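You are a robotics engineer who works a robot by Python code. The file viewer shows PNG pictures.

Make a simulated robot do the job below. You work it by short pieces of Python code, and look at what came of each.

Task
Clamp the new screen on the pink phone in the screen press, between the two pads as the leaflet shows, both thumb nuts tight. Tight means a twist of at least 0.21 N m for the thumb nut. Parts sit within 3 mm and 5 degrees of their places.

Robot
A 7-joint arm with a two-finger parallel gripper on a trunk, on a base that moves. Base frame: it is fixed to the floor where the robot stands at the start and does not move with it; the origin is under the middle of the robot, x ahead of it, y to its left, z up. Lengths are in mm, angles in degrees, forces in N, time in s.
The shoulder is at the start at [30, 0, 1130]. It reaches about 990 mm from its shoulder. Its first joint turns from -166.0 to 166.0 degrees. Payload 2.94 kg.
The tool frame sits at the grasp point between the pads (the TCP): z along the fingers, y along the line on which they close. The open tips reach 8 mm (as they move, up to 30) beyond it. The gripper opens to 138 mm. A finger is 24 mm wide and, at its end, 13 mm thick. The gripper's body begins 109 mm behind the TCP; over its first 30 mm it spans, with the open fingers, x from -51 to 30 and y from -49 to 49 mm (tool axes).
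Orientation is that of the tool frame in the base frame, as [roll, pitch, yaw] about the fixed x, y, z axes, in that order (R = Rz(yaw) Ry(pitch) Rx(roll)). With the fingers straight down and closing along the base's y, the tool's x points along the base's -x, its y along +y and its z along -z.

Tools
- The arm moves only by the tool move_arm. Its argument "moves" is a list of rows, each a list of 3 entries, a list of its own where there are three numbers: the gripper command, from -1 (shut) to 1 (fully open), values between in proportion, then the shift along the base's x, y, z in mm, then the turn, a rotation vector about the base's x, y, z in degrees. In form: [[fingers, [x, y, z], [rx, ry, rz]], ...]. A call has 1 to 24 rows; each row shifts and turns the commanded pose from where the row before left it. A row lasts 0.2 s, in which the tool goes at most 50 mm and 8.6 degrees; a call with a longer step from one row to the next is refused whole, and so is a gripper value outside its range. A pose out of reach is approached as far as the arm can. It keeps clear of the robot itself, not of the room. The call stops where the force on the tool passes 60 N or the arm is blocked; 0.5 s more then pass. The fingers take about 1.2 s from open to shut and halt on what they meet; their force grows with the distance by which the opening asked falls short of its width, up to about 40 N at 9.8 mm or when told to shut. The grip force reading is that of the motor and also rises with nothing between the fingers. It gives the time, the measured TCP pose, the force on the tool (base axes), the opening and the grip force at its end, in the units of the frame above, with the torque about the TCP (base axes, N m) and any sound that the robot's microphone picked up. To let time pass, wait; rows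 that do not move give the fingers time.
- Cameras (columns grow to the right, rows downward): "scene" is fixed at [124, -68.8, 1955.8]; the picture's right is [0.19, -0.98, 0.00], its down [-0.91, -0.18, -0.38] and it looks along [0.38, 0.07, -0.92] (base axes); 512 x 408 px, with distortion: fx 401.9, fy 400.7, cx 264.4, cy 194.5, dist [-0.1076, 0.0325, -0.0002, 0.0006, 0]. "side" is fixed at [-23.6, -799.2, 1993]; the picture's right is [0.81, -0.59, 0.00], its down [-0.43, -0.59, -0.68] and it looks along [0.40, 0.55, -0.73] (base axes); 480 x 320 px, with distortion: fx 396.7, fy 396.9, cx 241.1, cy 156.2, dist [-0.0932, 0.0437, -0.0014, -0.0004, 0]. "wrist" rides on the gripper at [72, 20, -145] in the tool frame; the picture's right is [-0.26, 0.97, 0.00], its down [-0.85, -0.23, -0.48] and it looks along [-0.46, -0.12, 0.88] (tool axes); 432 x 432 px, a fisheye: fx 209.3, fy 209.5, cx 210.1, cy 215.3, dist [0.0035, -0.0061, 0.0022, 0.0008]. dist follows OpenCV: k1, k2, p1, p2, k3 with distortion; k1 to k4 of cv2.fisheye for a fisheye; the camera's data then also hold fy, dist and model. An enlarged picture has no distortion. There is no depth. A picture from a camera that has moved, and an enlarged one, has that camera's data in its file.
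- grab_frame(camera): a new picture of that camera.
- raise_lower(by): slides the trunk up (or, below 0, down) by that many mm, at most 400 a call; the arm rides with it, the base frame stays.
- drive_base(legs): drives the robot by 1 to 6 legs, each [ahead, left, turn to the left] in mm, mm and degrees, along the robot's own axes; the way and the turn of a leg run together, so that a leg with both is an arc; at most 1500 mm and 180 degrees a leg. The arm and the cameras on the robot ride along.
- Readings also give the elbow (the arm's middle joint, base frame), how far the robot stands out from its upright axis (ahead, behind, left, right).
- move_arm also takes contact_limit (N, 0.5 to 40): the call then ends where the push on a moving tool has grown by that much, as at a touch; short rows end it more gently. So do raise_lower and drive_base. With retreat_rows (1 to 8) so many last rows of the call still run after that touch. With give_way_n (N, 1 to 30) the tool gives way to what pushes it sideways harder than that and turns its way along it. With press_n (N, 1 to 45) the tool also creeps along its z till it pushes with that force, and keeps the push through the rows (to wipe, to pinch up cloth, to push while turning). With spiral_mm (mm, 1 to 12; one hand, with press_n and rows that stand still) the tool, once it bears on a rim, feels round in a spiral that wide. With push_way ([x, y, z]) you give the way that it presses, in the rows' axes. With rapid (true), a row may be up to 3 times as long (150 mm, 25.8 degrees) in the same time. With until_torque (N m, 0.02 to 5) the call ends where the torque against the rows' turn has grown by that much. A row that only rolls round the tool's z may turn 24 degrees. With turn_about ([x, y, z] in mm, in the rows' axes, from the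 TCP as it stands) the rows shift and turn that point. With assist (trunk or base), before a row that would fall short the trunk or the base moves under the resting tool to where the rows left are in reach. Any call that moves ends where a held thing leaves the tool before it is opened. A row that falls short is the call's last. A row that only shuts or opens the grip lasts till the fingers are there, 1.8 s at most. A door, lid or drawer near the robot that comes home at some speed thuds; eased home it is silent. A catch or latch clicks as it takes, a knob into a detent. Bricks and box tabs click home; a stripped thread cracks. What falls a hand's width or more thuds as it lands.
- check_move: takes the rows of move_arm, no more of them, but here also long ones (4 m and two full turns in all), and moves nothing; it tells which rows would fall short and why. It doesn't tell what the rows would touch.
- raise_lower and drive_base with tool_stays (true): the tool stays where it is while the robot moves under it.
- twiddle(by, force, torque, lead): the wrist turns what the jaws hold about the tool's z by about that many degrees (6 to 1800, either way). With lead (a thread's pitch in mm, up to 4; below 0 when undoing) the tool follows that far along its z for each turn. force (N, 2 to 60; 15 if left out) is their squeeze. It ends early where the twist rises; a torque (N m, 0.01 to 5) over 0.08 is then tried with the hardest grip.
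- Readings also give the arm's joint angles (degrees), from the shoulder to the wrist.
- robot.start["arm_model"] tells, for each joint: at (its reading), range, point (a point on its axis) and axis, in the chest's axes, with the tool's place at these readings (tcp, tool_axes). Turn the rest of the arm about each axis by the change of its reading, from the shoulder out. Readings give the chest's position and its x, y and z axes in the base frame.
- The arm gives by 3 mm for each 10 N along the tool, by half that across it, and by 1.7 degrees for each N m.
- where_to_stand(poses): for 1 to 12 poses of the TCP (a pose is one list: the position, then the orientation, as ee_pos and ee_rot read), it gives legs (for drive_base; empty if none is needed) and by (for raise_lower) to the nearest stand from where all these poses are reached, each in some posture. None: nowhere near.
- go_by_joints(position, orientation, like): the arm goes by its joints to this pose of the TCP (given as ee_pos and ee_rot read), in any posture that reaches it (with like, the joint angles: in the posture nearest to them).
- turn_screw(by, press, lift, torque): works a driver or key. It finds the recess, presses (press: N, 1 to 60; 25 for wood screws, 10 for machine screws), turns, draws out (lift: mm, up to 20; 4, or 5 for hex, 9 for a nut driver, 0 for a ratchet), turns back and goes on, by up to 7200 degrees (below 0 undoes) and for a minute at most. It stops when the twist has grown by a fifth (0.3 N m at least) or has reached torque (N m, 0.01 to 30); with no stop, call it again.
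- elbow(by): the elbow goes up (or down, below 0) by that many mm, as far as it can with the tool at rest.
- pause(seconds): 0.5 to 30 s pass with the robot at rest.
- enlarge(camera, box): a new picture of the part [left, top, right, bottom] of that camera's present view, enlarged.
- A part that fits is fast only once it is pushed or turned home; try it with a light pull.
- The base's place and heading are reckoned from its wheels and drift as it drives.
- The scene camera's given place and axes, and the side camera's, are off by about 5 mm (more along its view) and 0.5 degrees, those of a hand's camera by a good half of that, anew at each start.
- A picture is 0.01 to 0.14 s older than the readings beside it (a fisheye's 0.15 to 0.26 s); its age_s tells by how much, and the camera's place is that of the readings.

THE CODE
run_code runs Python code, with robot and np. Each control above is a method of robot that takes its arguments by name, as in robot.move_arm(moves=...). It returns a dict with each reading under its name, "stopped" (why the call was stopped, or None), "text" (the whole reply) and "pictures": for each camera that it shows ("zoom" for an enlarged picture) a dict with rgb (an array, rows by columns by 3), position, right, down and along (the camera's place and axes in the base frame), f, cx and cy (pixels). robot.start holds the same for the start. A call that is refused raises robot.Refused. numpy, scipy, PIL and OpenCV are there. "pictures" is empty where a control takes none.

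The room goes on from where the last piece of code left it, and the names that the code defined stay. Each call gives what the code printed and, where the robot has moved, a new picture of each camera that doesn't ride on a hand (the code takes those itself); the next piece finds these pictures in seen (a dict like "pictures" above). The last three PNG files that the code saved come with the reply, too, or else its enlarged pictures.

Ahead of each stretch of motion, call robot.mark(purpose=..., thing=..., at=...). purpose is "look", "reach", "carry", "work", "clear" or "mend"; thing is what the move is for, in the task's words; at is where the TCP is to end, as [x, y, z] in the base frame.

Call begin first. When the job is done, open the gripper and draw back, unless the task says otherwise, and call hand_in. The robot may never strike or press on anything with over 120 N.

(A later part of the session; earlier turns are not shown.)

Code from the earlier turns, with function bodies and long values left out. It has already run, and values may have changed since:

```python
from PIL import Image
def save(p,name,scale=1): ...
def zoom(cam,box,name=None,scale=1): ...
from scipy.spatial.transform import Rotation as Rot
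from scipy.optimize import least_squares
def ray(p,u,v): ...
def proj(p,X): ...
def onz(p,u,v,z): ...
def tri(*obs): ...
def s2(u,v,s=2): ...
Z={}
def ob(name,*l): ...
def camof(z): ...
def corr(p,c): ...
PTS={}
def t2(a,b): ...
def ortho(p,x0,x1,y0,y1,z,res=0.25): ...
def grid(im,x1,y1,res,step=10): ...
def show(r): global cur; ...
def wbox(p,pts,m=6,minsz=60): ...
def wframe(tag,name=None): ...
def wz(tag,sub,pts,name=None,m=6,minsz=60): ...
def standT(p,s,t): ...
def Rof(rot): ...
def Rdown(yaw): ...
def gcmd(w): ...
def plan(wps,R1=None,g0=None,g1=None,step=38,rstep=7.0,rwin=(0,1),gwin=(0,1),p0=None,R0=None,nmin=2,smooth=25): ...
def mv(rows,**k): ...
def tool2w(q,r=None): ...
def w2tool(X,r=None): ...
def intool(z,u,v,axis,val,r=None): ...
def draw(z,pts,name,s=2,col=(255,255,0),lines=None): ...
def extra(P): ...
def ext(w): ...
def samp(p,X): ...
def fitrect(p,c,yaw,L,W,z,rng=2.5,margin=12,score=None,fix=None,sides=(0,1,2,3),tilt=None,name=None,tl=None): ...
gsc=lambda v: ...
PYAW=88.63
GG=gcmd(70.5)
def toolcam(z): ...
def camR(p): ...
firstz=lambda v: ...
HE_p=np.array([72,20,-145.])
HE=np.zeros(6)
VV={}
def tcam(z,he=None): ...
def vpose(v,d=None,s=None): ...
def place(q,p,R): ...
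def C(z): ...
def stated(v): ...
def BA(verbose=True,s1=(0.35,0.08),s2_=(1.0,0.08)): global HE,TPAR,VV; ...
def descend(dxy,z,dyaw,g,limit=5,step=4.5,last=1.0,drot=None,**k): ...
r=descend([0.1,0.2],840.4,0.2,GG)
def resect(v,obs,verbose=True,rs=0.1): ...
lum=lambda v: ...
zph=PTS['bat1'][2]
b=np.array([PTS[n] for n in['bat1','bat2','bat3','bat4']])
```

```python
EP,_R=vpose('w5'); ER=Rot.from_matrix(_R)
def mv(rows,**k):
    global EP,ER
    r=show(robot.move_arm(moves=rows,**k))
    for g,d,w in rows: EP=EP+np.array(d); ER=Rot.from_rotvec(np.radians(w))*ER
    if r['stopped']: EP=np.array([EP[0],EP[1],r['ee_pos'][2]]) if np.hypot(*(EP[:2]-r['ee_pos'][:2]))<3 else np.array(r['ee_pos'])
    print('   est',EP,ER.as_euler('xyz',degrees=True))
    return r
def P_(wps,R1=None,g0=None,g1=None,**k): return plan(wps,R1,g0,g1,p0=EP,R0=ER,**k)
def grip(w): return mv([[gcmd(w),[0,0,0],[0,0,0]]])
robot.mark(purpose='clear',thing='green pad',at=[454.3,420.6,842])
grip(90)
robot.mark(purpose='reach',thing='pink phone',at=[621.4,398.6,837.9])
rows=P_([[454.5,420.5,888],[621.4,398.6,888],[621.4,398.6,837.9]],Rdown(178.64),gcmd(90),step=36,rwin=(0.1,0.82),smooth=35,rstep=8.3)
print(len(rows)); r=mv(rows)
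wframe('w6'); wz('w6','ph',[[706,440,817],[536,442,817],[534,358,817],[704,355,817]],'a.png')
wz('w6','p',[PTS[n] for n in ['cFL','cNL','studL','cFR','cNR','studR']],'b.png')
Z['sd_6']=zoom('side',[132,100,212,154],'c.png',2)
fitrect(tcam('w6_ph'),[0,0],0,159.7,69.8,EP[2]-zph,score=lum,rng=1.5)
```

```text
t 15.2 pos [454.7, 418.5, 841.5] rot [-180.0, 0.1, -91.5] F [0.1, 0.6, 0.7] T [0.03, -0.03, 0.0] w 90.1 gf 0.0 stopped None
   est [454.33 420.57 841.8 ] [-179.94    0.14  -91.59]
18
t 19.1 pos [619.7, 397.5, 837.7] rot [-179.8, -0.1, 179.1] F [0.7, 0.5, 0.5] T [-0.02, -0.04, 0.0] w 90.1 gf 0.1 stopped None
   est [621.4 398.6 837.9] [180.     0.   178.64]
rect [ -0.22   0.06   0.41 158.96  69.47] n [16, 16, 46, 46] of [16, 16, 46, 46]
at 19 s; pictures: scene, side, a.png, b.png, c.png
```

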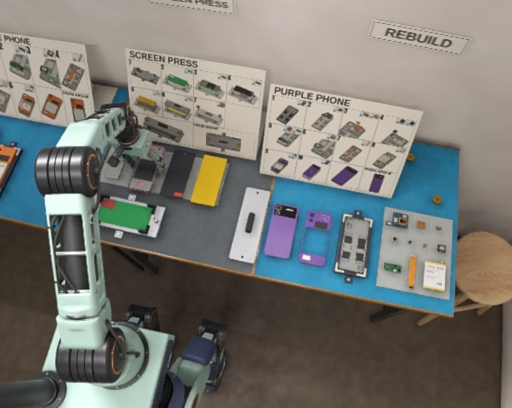

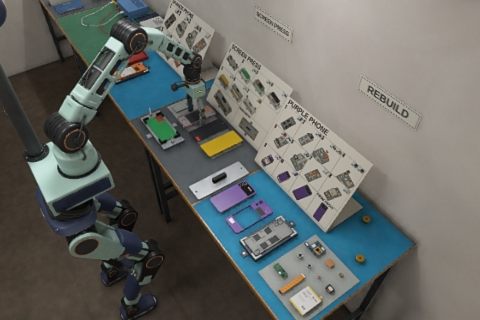

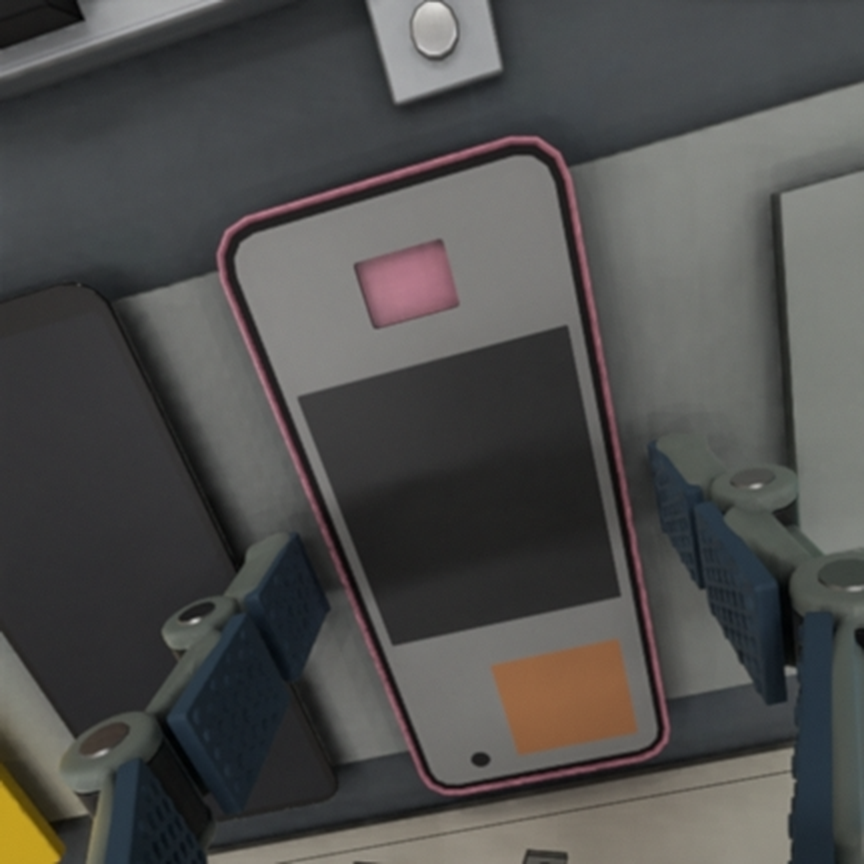

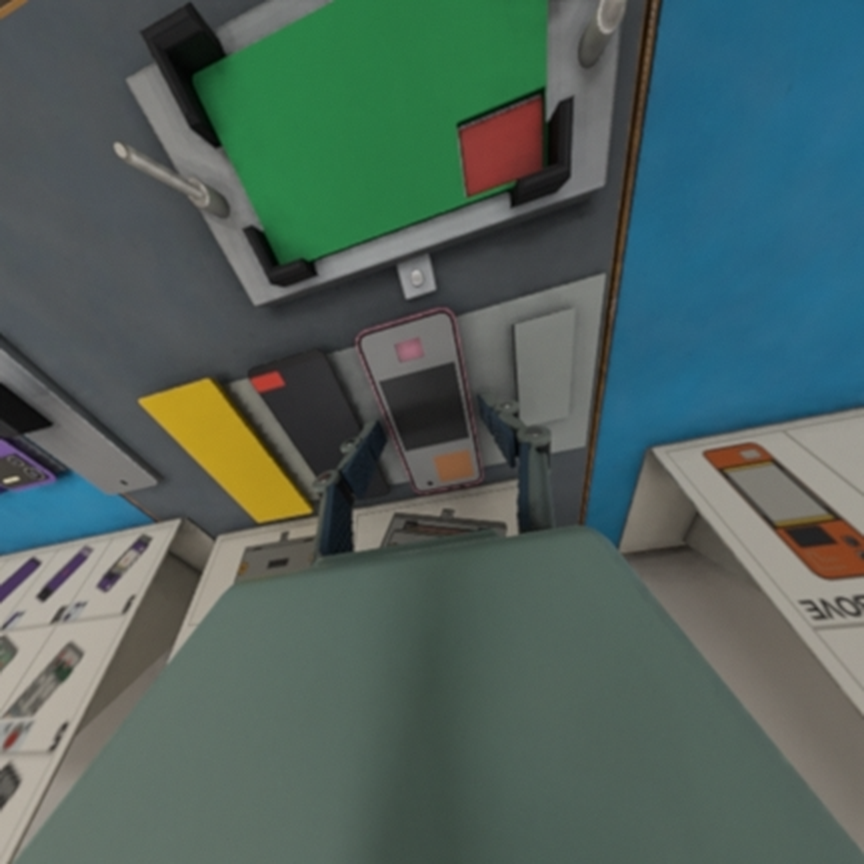

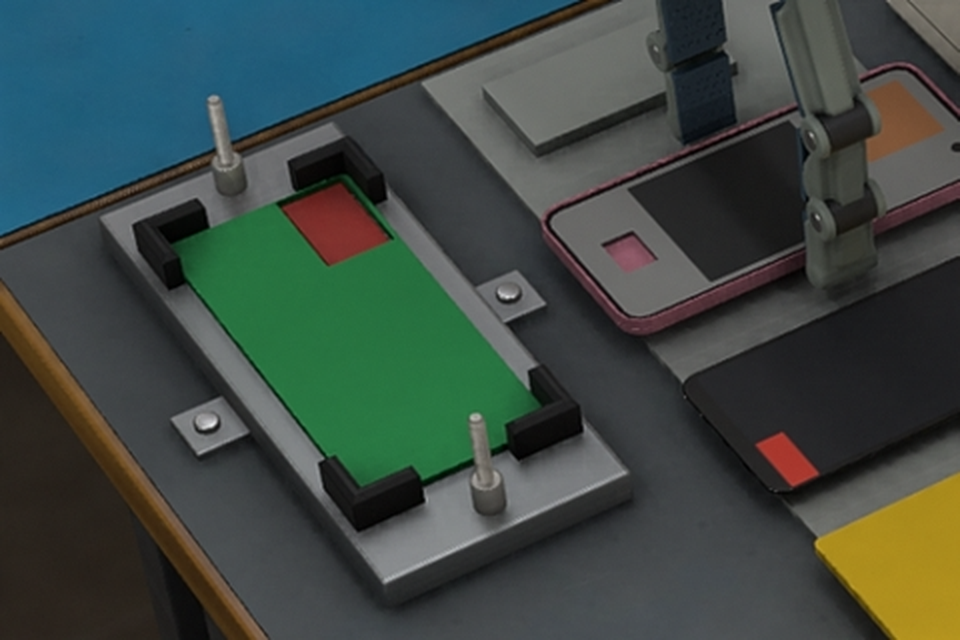

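```python
GG=gcmd(68); r=grip(68)
assert 73<r['grip_width']<78
wframe('w7'); wz('w7','ph',[tool2w([sx*85,sy*40,21]) for sx in(1,-1) for sy in (1,-1)])
H=fitrect(tcam('w7_ph'),[0,0],0,159.7,69.8,21.9,score=lum,rng=1.5)
robot.mark(purpose='carry',thing='pink phone',at=[454.6,420.5,843])
rows=P_([[620,398.6,907],[454.6,420.5,907],[454.6,420.5,864]],Rdown(PYAW+180),GG,step=32,rwin=(0.15,0.82),smooth=45,rstep=8)
r=mv(rows)
wframe('w8'); wz('w8','ph',[tool2w([sx*100,sy*45,21]) for sx in(1,-1) for sy in (1,-1)],'a.png')
wz('w8','L',[PTS[n] for n in['cFL','cNL','studL']]+[[454,470,812]],'b.png')
wz('w8','R',[PTS[n] for n in['cFR','cNR','studR']]+[[454,370,812]],'c.png')
H=fitrect(tcam('w8_ph'),[0,0],0,159.7,69.8,21.9,score=lum,rng=1.5)
```

```text
t 19.9 pos [619.8, 397.5, 837.7] rot [-179.8, -0.1, 179.1] F [-0.2, 0.1, 0.9] T [0.01, -0.02, 0.0] w 76.3 gf 29.4 stopped None
   est [621.4 398.6 837.9] [180.     0.   178.64]
rect [ -1.03  -0.28   0.44 160.83  70.35] n [16, 15, 46, 46] of [16, 16, 46, 46]
t 22.1 pos [588.5, 401.3, 904.9] rot [-179.9, 0.1, -153.3] F [-0.3, 0.0, 0.6] T [0.03, -0.02, -0.02] w 67.9 gf 0.1 stopped stopped in row 9: the held thing left the tool; the commanded pose is now the measured one
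   est [588.5 401.3 904.9] [-180.      0.    -91.37]
rect [  0.93   1.01  -0.07 160.12  68.28] n [6, 3, 11, 13] of [12, 13, 42, 34]
at 22 s; pictures: scene, side, a.png, b.png, c.png
```

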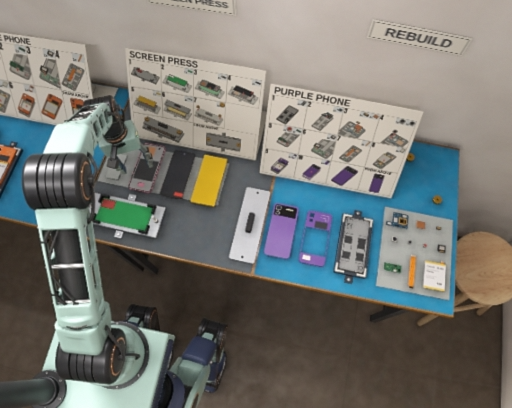

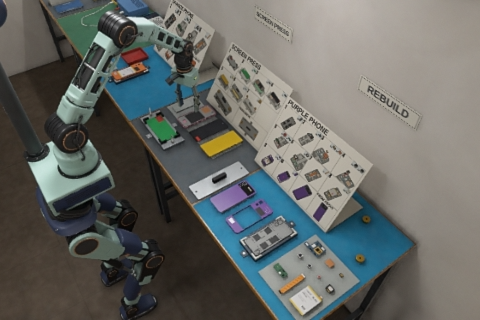

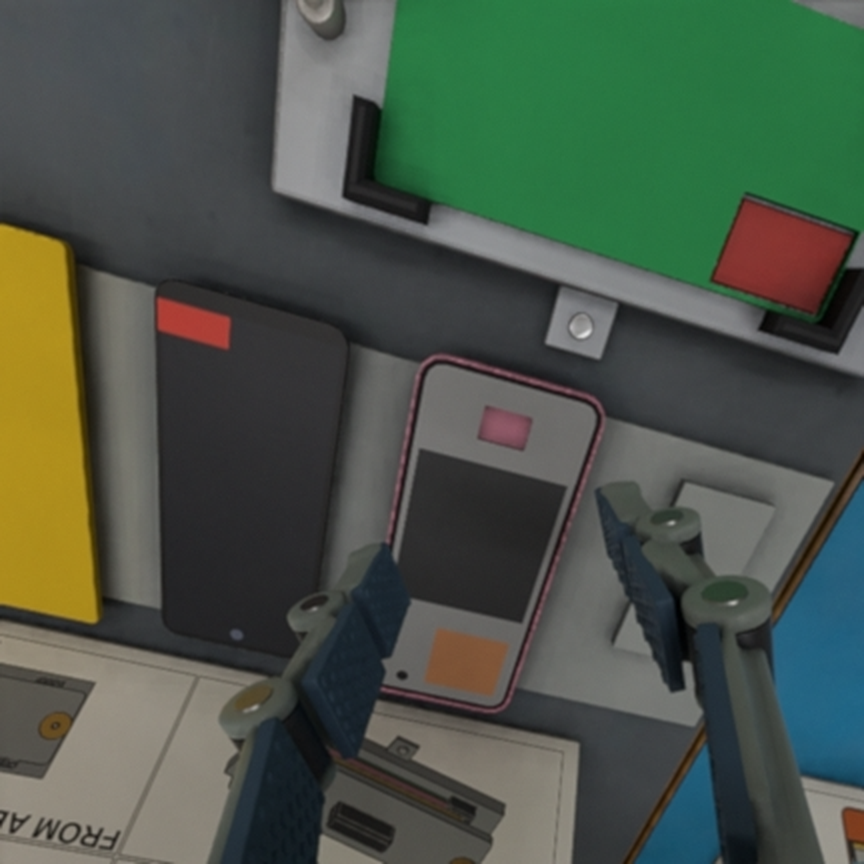

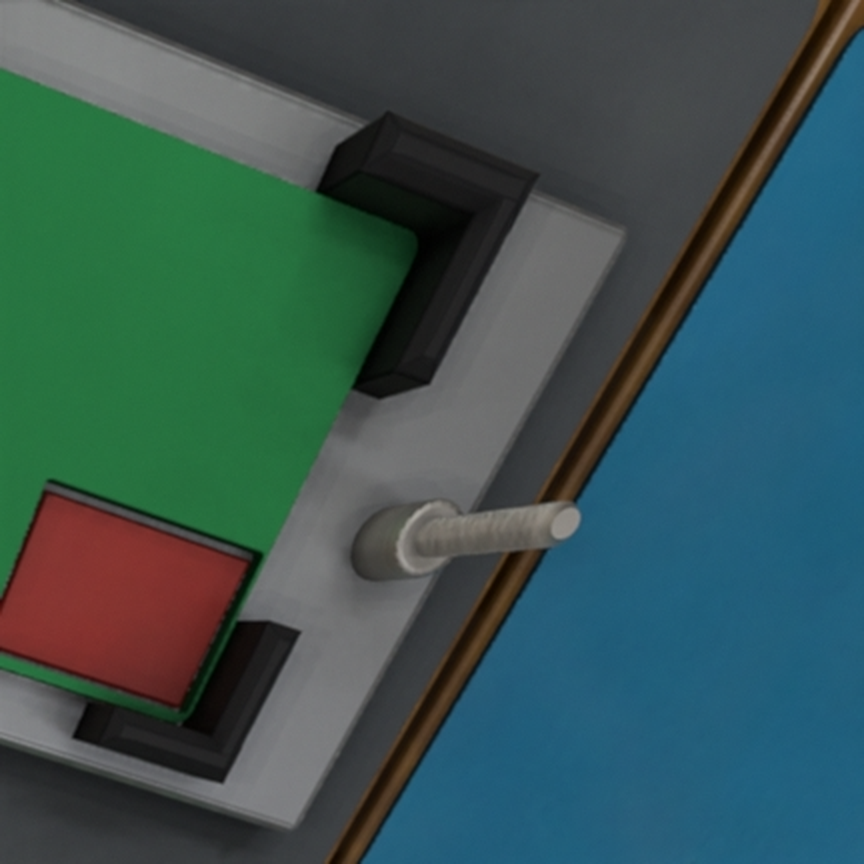

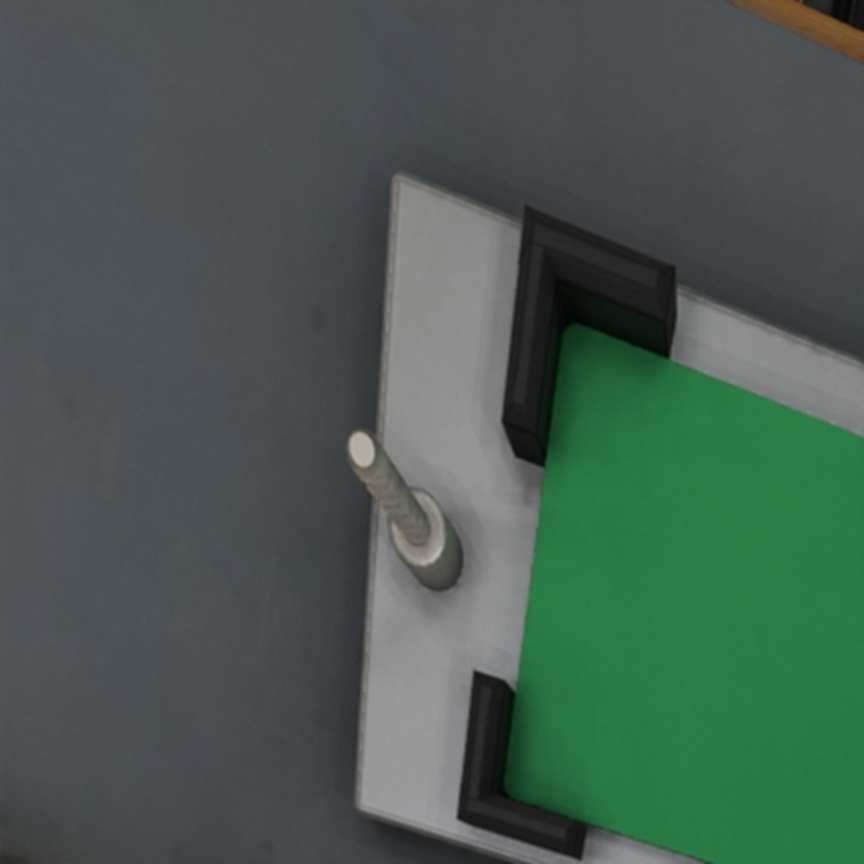

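```python
print(cur['text'])
save(Z['w7_ph'],'a.png',2)
Z['sd_8']=zoom('side',[168,96,248,150],'b.png',2)
Z['sc_8']=zoom('scene',[105,132,190,200],'c.png',2)
resect('w8',[('w8_L','studL',566,523),('w8_L','cNL',627,231),('w8_L','cFL',291,830),('w8_R','studR',361,449),('w8_R','cNR',395,172),('w8_R','cFR',356,808),('w8_ph','bolt',580,325),('w8_ph','scam',236,634),('w8_ph','tab1',229,350),('w8_ph','rackNL',834,483)])
for z in['w8_ph','sc_8','sd_8']: fitrect(C(z),[621.3,398.2],-1.35,159,69.5,zph,score=lum,rng=2.5)
```

```text
time_s: 22.1
ee_pos: [588.5, 401.3, 904.9]
ee_rot: [-179.9, 0.1, -153.3]
wrist_force: [-0.3, 0.0, 0.6]
wrist_torque: [0.03, -0.02, -0.02]
grip_width: 67.9
grip_force: 0.1
joint angles: [-6.9, 39.6, 11.9, 93.4, -10.4, 47.9, -3.6]
elbow: [326.1, 299.6, 1387.1]
joints allow a turn about the tool's z of: [220.0, -200.0]
trunk travel left (down, up): [-350.0, 104.0]
robot x, y, heading: [44.6, 262.8, -0.4]
stands out: [598.0, 283.0, 283.0, 283.0]
chest position: [42.8, 259.2, 1130.4]
chest axes: [[1.0, -0.0011, -0.0001], [0.0011, 1.0, 0.0], [0.0001, 0.0, 1.0]]
stopped in row 9: the held thing left the tool; the commanded pose is now the measured one
w8 offset [-5.03  2.3   2.15  0.01 -0.54  2.09] pose [583.47 403.6  907.05] stated [-0.06 -0.51  0.06 -0.01 -0.08  0.03] res [-0.1 -0.2 -0.1  0.7  1.6 -1.2 -0.1 -0.2 -0.4  0.7 -0.2 -0.7  0.4  0.4  0.1  0.6 -0.2 -0.1  0.1  0.1]
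rect [621.01 398.04  -0.88 159.49  69.79] n [7, 16, 41, 30] of [16, 16, 46, 45]
rect [621.71 398.33  -0.94 159.6   69.66] n [16, 16, 41, 46] of [16, 16, 45, 46]
rect [621.45 398.64  -0.86 159.68  69.39] n [16, 16, 36, 46] of [16, 16, 45, 46]
at 22 s; pictures: a.png, b.png, c.png
```

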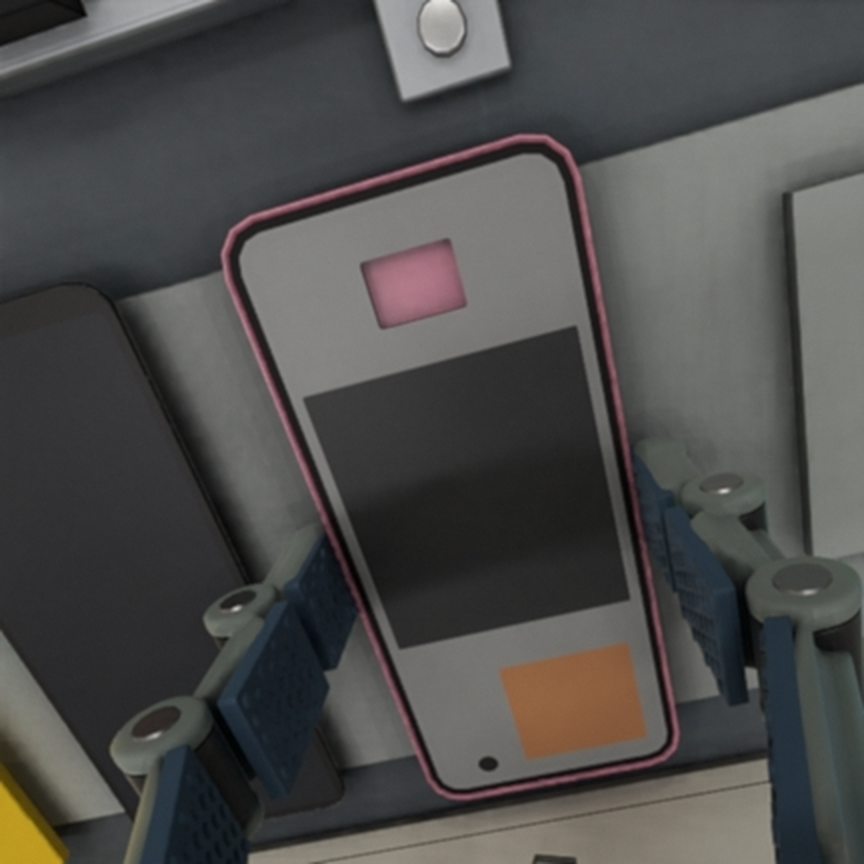

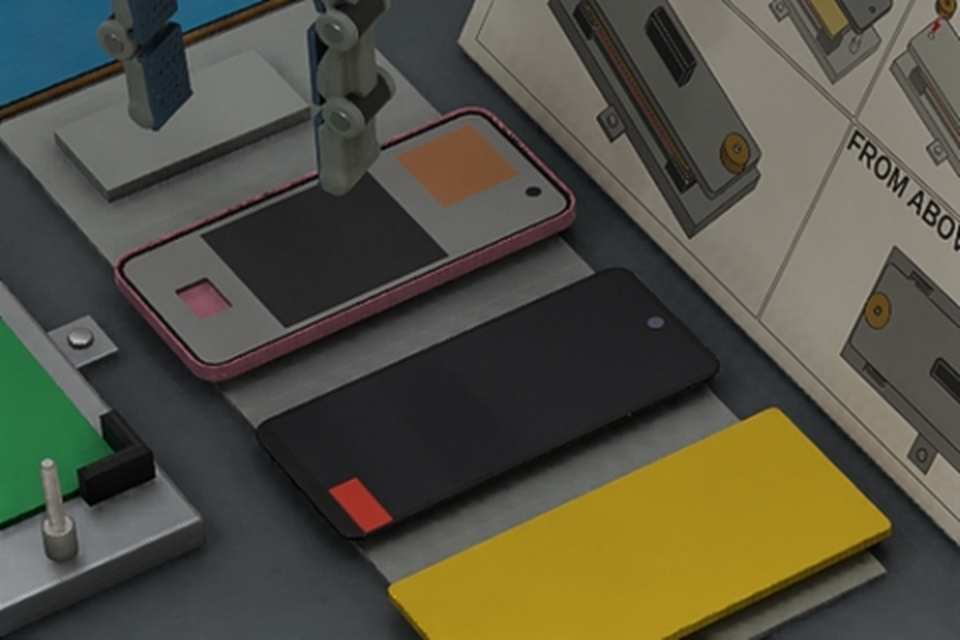

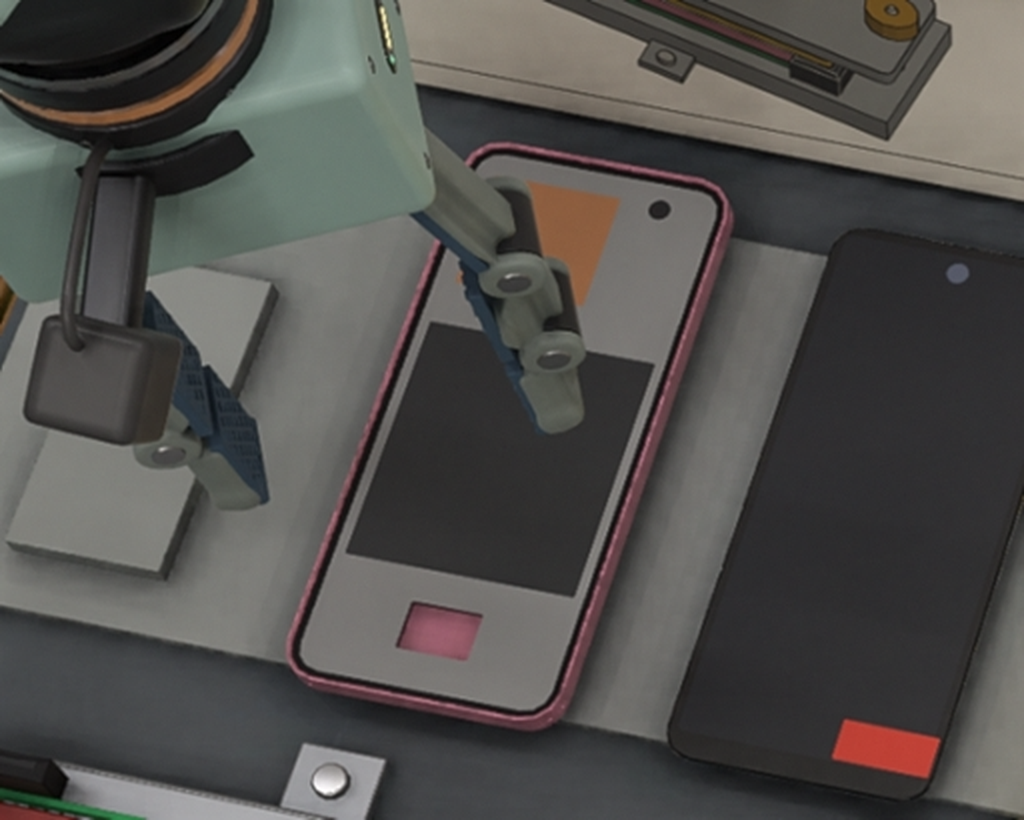

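```python
def mv(rows,**k):
    global EP,ER
    r=show(robot.move_arm(moves=rows,**k))
    for g,d,w in rows: EP=EP+np.array(d); ER=Rot.from_rotvec(np.radians(w))*ER
    if r['stopped']:
        near=np.hypot(*(EP[:2]-r['ee_pos'][:2]))<3 and (ER*Rof(r['ee_rot']).inv()).magnitude()<0.03
        if near: EP=np.array([EP[0],EP[1],r['ee_pos'][2]])
        else: EP=np.array(r['ee_pos']); ER=Rof(r['ee_rot'])
    print('   est',EP,ER.as_euler('xyz',degrees=True))
    if 'sound' in r['text'] or 'heard' in r['text']: print(r['text'])
    return r
def still(rows,n=1): return rows+[[rows[-1][0],[0,0,0],[0,0,0]]]*n
EP=np.array(cur['ee_pos']); ER=Rof(cur['ee_rot'])
robot.mark(purpose='mend',thing='pink phone',at=[621.5,398.5,836.7])
rows=still(P_([[621.5,398.5,880],[621.5,398.5,836.7]],Rdown(179.1),gcmd(90),step=22,rwin=(0,0.6),smooth=25,rstep=8.3))
print(len(rows)); r=mv(rows)
wframe('w9'); wz('w9','ph',[tool2w([sx*85,sy*40,20]) for sx in(1,-1) for sy in (1,-1)],'a.png')
H=fitrect(tcam('w9_ph'),[0,0],0,159.7,69.8,EP[2]-zph,score=lum,rng=2)
Z['sd_9']=zoom('side',[168,96,248,150],'b.png',2)
```

```text
8
t 23.9 pos [623.2, 399.2, 837.4] rot [-179.9, 0.1, 179.3] F [-0.6, -0.4, -0.3] T [-0.01, -0.01, 0.0] w 90.1 gf 0.1 stopped None
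   est [621.5 398.5 836.7] [180.    0.  179.1]
rect [ -0.18  -1.01  -0.02 161.16  68.63] n [15, 14, 46, 46] of [15, 15, 46, 46]
at 24 s; pictures: scene, side, a.png, b.png
```

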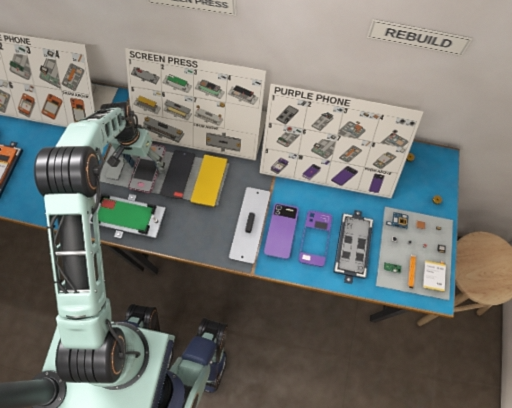

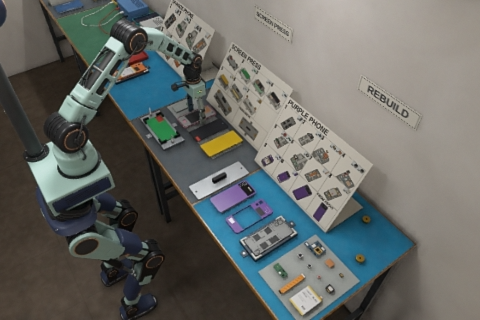

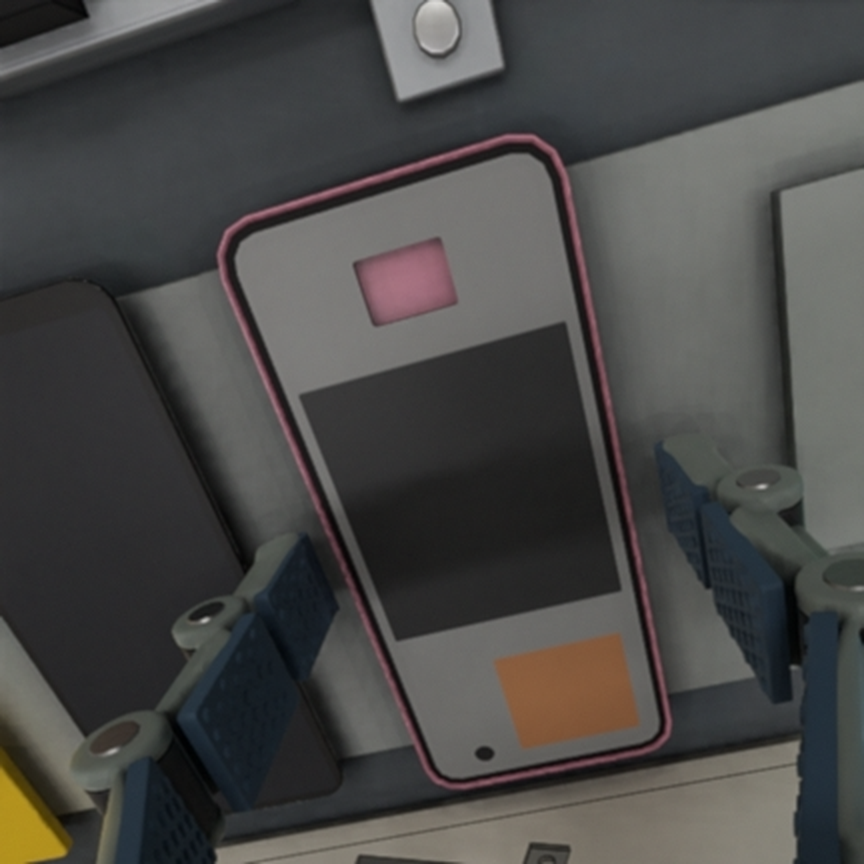

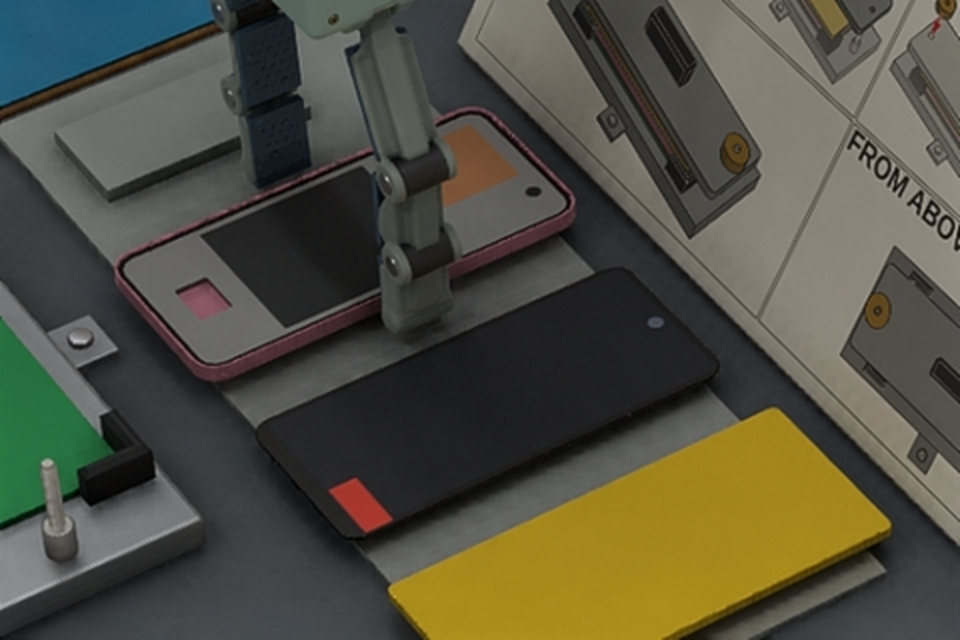

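```python
def findz(z,c,L,W,z0,score,yaw=0,**k):
    import io,contextlib
    zt=z0
    for i in range(3):
        with contextlib.redirect_stdout(io.StringIO()):
            x=fitrect(tcam(z),c,yaw,L,W,zt,score=score,**k)
        d=zt-(HE_p[2]+HE[2]); s=(x[3]+x[4])/(L+W); zt=zt+d/s-d
        c=tcam(z)['position'][:2]+(x[:2]-tcam(z)['position'][:2])/s; yaw=x[2]
    x=fitrect(tcam(z),c,yaw,L,W,zt,score=score,**k); print('  z in tool',round(zt,2))
    return x,zt
for z in['w6_ph','w7_ph','w9_ph']:
    findz(z,[0.8 if z=='w9_ph' else 0,-0.7 if z=='w9_ph' else 0],159.6,69.8,21,lum,rng=2.5)
```

```text
rect [ -0.53  -0.04   0.41 159.62  69.79] n [16, 16, 46, 46] of [16, 16, 46, 46]
  z in tool 21.83
rect [ -0.45  -0.11   0.43 159.6   69.8 ] n [16, 16, 46, 46] of [16, 16, 46, 46]
  z in tool 20.6
rect [  0.73  -1.43  -0.01 159.55  69.85] n [16, 16, 46, 46] of [16, 16, 46, 46]
  z in tool 22.79
at 24 s; pictures: none, as the robot has not moved
```

```python
def pause(s=0.5): return show(robot.pause(seconds=s))
pause()
wframe('w9'); wz('w9','ph',[tool2w([sx*85,sy*40,20]) for sx in(1,-1) for sy in (1,-1)])
H,zt=findz('w9_ph',[0.7,-1.3],159.6,69.8,21,lum,rng=2.5)
```

```text
t 24.4 pos [623.0, 399.4, 837.7] rot [-179.9, 0.1, 179.3] F [-0.5, -0.5, -1.0] T [0.01, 0.02, 0.0] w 90.1 gf 0.0 stopped None
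rect [  0.69  -1.52   0.03 159.52  69.88] n [16, 16, 46, 46] of [16, 16, 46, 46]
  z in tool 20.68
at 24 s; pictures: scene, side, 093_zoom.png
```

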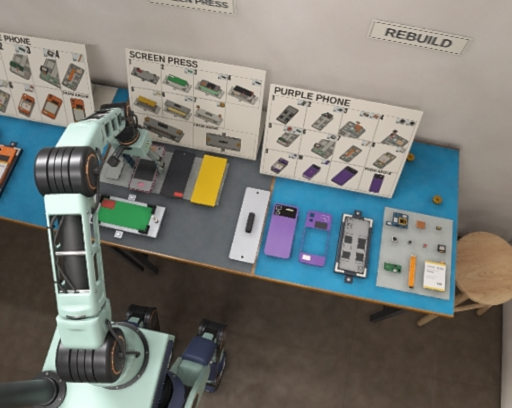

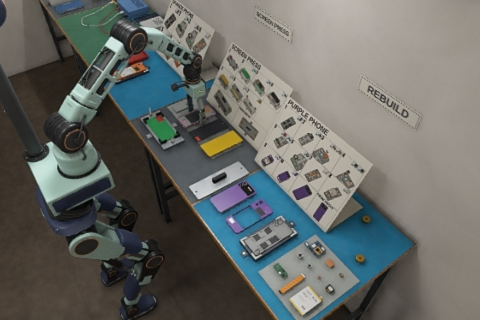

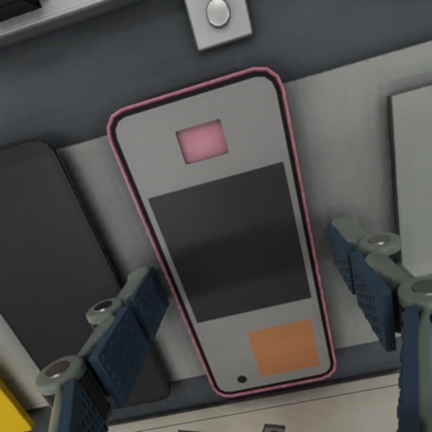

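```python
EP=np.array([622.2,400.0,837.5])
robot.mark(purpose='mend',thing='pink phone',at=[621.5,398.5,836.5])
mv([[gcmd(90),[-0.7,-1.4,-1.0],[0,0,0]],[-1,[0,0,0],[0,0,0]],[-1,[0,0,0],[0,0,0]]])
GG=-1
robot.mark(purpose='carry',thing='pink phone',at=[454.6,420.5,843])
r=mv([[GG,[0,0,d],[0,0,0]] for d in (1.5,3,5,7,7,5,2.5)]+[[GG,[0,0,0],[0,0,0]]]*3); print(r['text'])
wframe('w10'); wz('w10','ph',[tool2w([sx*85,sy*40,20]) for sx in(1,-1) for sy in (1,-1)],'a.png')
Z['sd_10']=zoom('side',[168,90,248,144],'b.png',2)
H,zt=findz('w10_ph',[0,0],159.6,69.8,19.7,lum,rng=2.5)
```

```text
t 25.4 pos [620.2, 398.7, 835.0] rot [-179.8, 0.1, 179.3] F [0.4, 0.8, -0.4] T [-0.03, 0.0, -0.01] w 76.4 gf 39.0 stopped None
   est [621.5 398.6 836.5] [180.    0.  179.1]
t 27.5 pos [620.8, 398.1, 866.6] rot [-179.9, 0.1, 179.3] F [0.0, 0.0, -1.1] T [-0.03, 0.02, -0.01] w 76.4 gf 39.1 stopped None
   est [621.5 398.6 867.5] [180.    0.  179.1]
time_s: 27.5
ee_pos: [620.8, 398.1, 866.6]
ee_rot: [-179.9, 0.1, 179.3]
wrist_force: [0.0, 0.0, -1.1]
mean force: [0.16, 0.02, -1.4]
wrist_torque: [-0.03, 0.02, -0.01]
grip_width: 76.4
grip_force: 39.1
joint angles: [-11.1, 46.8, 4.6, 86.1, -4.8, 47.3, 18.3]
elbow: [352.7, 318.4, 1350.7]
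joints allow a turn about the tool's z of: [190.0, -220.0]
trunk travel left (down, up): [-350.0, 104.0]
robot x, y, heading: [44.5, 262.8, -0.4]
stands out: [630.0, 283.0, 283.0, 283.0]
chest position: [42.7, 259.2, 1130.4]
chest axes: [[1.0, -0.0011, -0.0001], [0.0011, 1.0, 0.0], [0.0001, 0.0, 1.0]]
rect [ -0.39  -0.05   0.01 159.55  69.85] n [16, 14, 46, 46] of [16, 16, 46, 46]
  z in tool 19.58
at 28 s; pictures: scene, side, a.png, b.png
```

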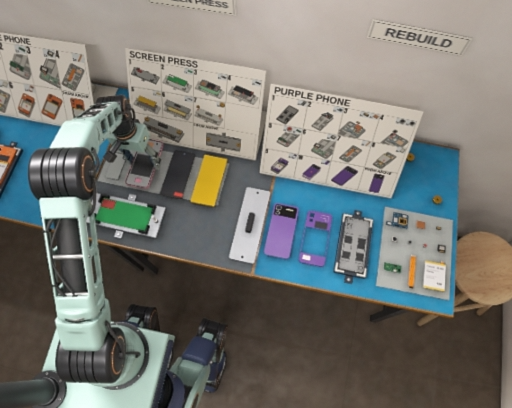

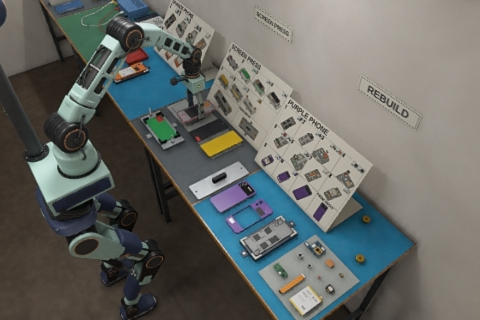

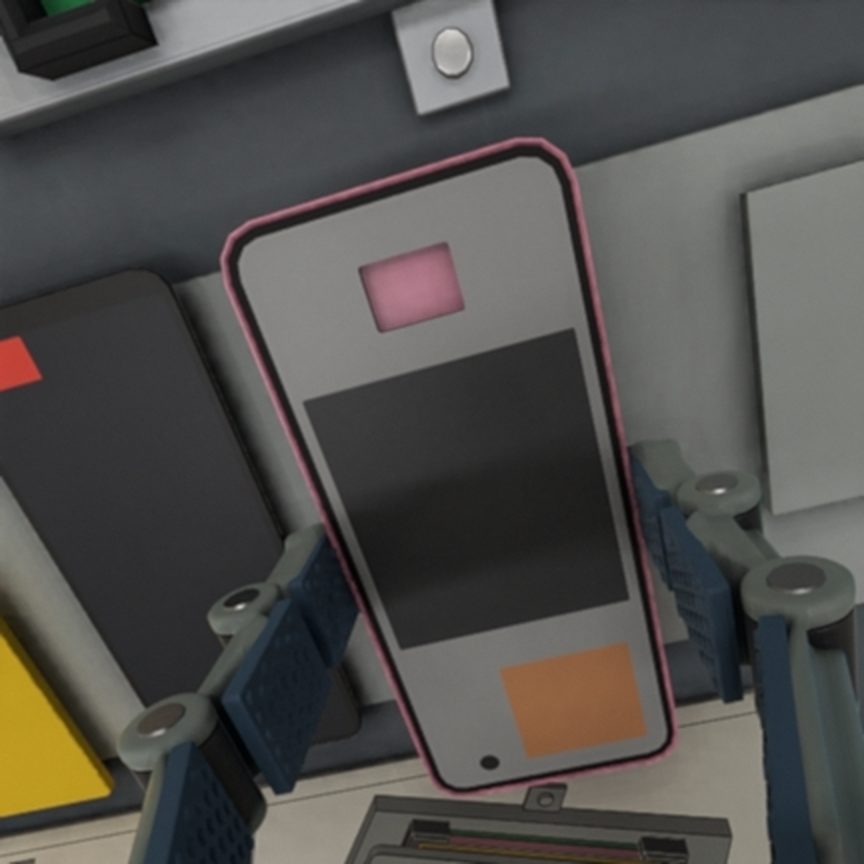

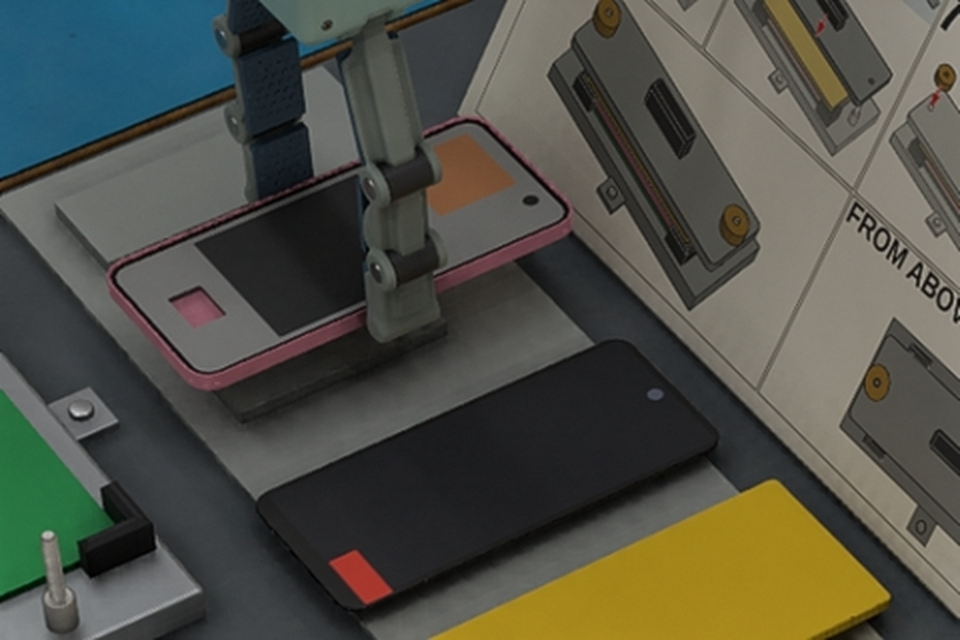

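```python
rows=still(P_([[606,400,905],[454.6,420.1,905],[454.6,420.1,866]],Rdown(PYAW+180),GG,step=28,rwin=(0.1,0.82),smooth=40,rstep=7.5),3)
print(len(rows)); r=mv(rows)
wframe('w11'); wz('w11','ph',[tool2w([sx*100,sy*45,21]) for sx in(1,-1) for sy in (1,-1)],'a.png')
wz('w11','L',[PTS[n] for n in['cFL','cNL','studL']]+[[454,470,812]],'b.png')
wz('w11','R',[PTS[n] for n in['cFR','cNR','studR']]+[[454,370,812]],'c.png')
H,zt=findz('w11_ph',[-0.4,0],159.6,69.8,19.6,lum,rng=2)
```

```text
23
t 32.2 pos [455.3, 420.3, 865.8] rot [-179.9, -0.1, -91.5] F [0.1, 0.1, -1.3] T [-0.01, 0.04, -0.01] w 76.4 gf 39.1 stopped None
   est [454.6 420.1 866. ] [-180.      0.    -91.37]
rect [ -0.33  -0.08   0.01 159.56  69.85] n [16, 13, 46, 46] of [16, 16, 46, 46]
  z in tool 19.61
at 32 s; pictures: scene, side, a.png, b.png, c.png
```

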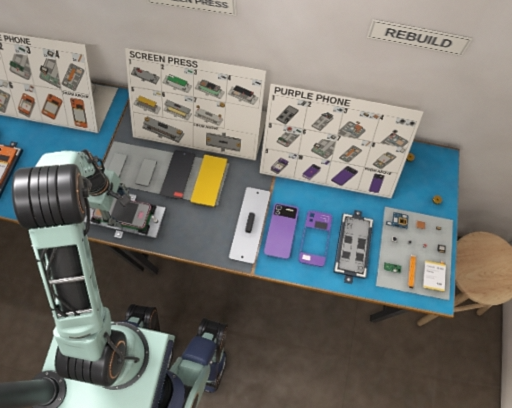

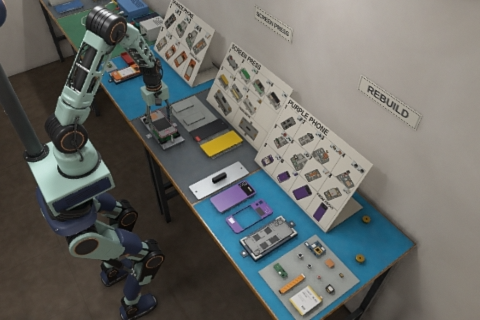

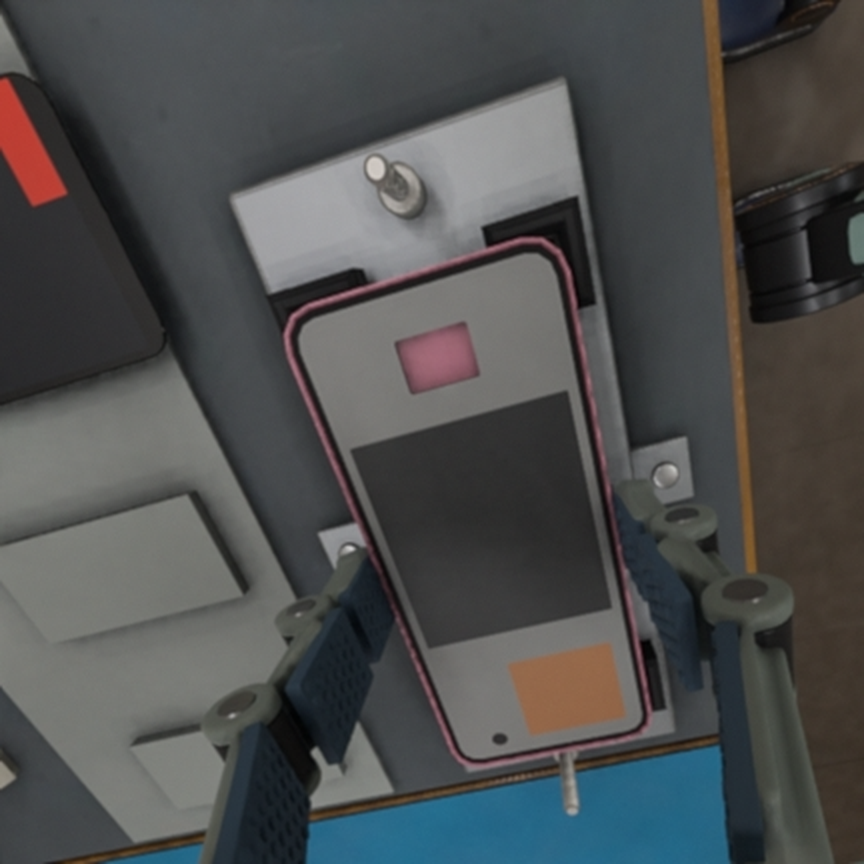

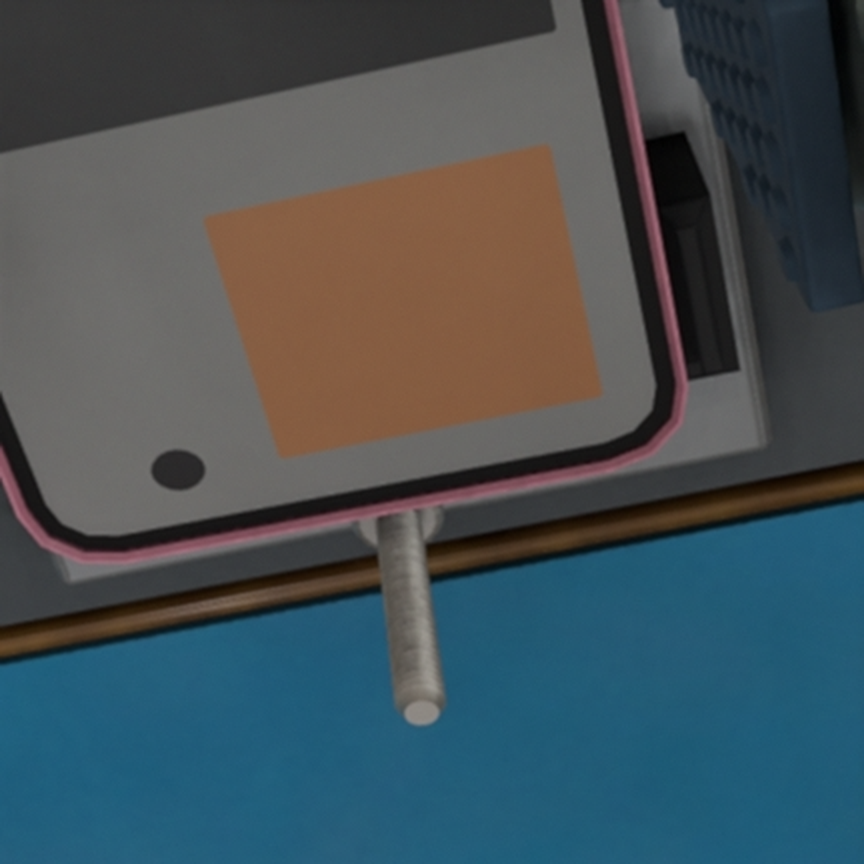

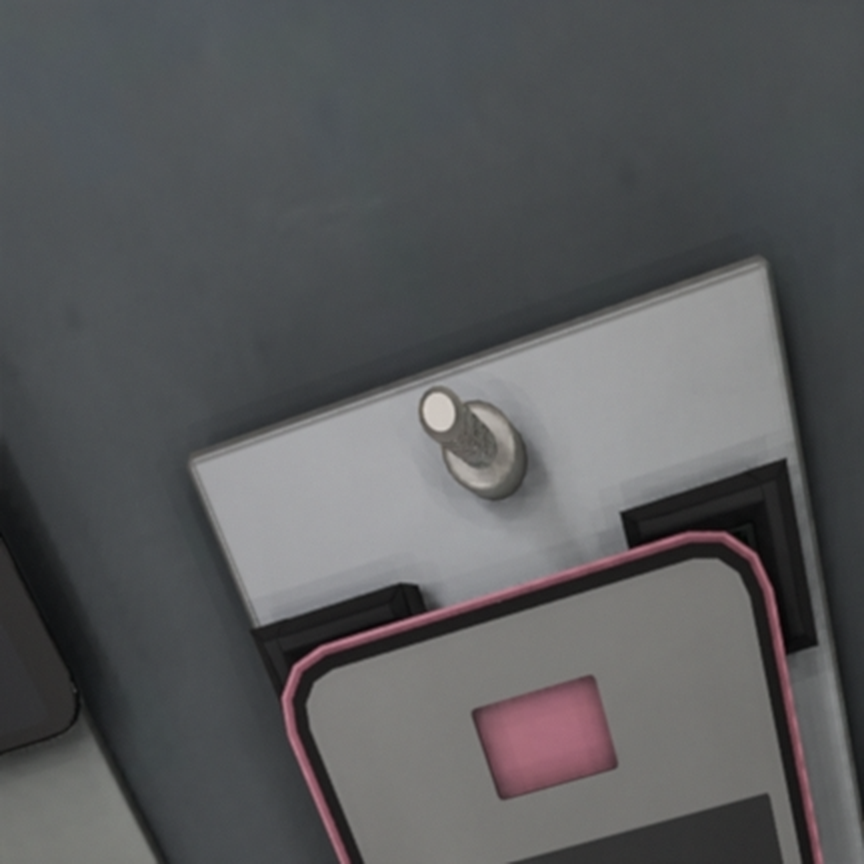

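```python
resect('w11',[('w11_L','studL',421,713),('w11_L','cFL',69,581),('w11_L','cNL',767,445),('w11_R','studR',439,411),('w11_R','cFR',189,458),('w11_R','cNR',765,257),('w11_ph','boltN',665,474),('w11_ph','tab1',32,207),('w11_ph','tab2',68,194)])
def align(v,H,zt,target=None,tyaw=88.63):
    p,R=vpose(v); c=p+R@np.array([H[0],H[1],zt]); a=np.radians(H[2]); e=-(R@np.array([np.cos(a),np.sin(a),0]))
    yaw=np.degrees(np.arctan2(e[1],e[0])); t=np.array([454.6,420.5]) if target is None else target
    print('part at',c,'yaw',yaw,'tool tilt',np.degrees(R[:2,2]),'-> shift',t-c[:2],'turn',tyaw-yaw); return t-c[:2],tyaw-yaw
dxy,dyaw=align('w11',H,zt)
```

```text
w11 offset [ 0.1  -0.76 -0.36  0.08 -0.01 -0.07] pose [455.4  419.54 865.44] stated [ 0.72 -1.59  0.64 -0.02  0.11 -0.06] res [ 0.2 -0.2 -0.   0.  -0.1  0.3  0.1 -0.2  0.   0.3 -0.5  0.2  0.9  0.6  0.4 -0.5 -0.3 -0.3]
part at [455.52 419.86 845.83] yaw 88.42082088371073 tool tilt [ 0.11 -0.03] -> shift [-0.92  0.64] turn 0.20917911628926333
at 32 s; pictures: none, as the robot has not moved
```

```python
def descend(dxy,z,dyaw,g,limit=5,step=4.5,last=0.8,drot=None,tail=2,**k):
    dz=z-EP[2]; st_=[]; rem=-dz; s=last
    while rem>1e-6:
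        a=min(s,rem); st_.append(a); rem-=a; s=min(step,s*1.5)
    st_=st_[::-1]; rows=[]; m=min(2,len(st_))
    dr=np.array([0,0,dyaw]) if drot is None else np.array(drot)
    for i,a in enumerate(st_):
        f=1/m if i<m else 0
        rows.append([g,[float(dxy[0]*f),float(dxy[1]*f),float(-a)],[float(v*f) for v in dr]])
    return mv(still(rows,tail),contact_limit=limit,**k)
def sync(v):
    global EP,ER
    EP,R=vpose(v); ER=Rot.from_matrix(R)
sync('w11')
robot.mark(purpose='carry',thing='pink phone',at=[454.5,420.2,841.5])
r=descend(dxy,841.2,dyaw,GG); print(r.get('mean force'))
wframe('w12'); wz('w12','ph',[tool2w([sx*100,sy*45,21]) for sx in(1,-1) for sy in (1,-1)],'a.png')
Z['sd_12']=zoom('side',[132,100,212,154],'b.png',2)
H,zt=findz('w12_ph',[-0.4,0],159.6,69.8,19.6,lum,rng=2)
```

```text
t 34.5 pos [454.8, 420.8, 844.2] rot [-179.6, -0.1, -91.3] F [0.5, 0.1, 0.8] T [0.0, -0.05, 0.0] w 76.4 gf 38.9 stopped stopped in row 9: the force on the tool changed by as much as was asked; the commanded pose now lies on the row's line, as far along as the tool got
   est [454.47 420.18 844.2 ] [-179.89   -0.02  -91.36]
None
rect [ -0.31  -0.09   0.01 159.51  69.89] n [16, 14, 46, 46] of [16, 16, 46, 46]
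  z in tool 19.68
at 34 s; pictures: scene, side, a.png, b.png
```

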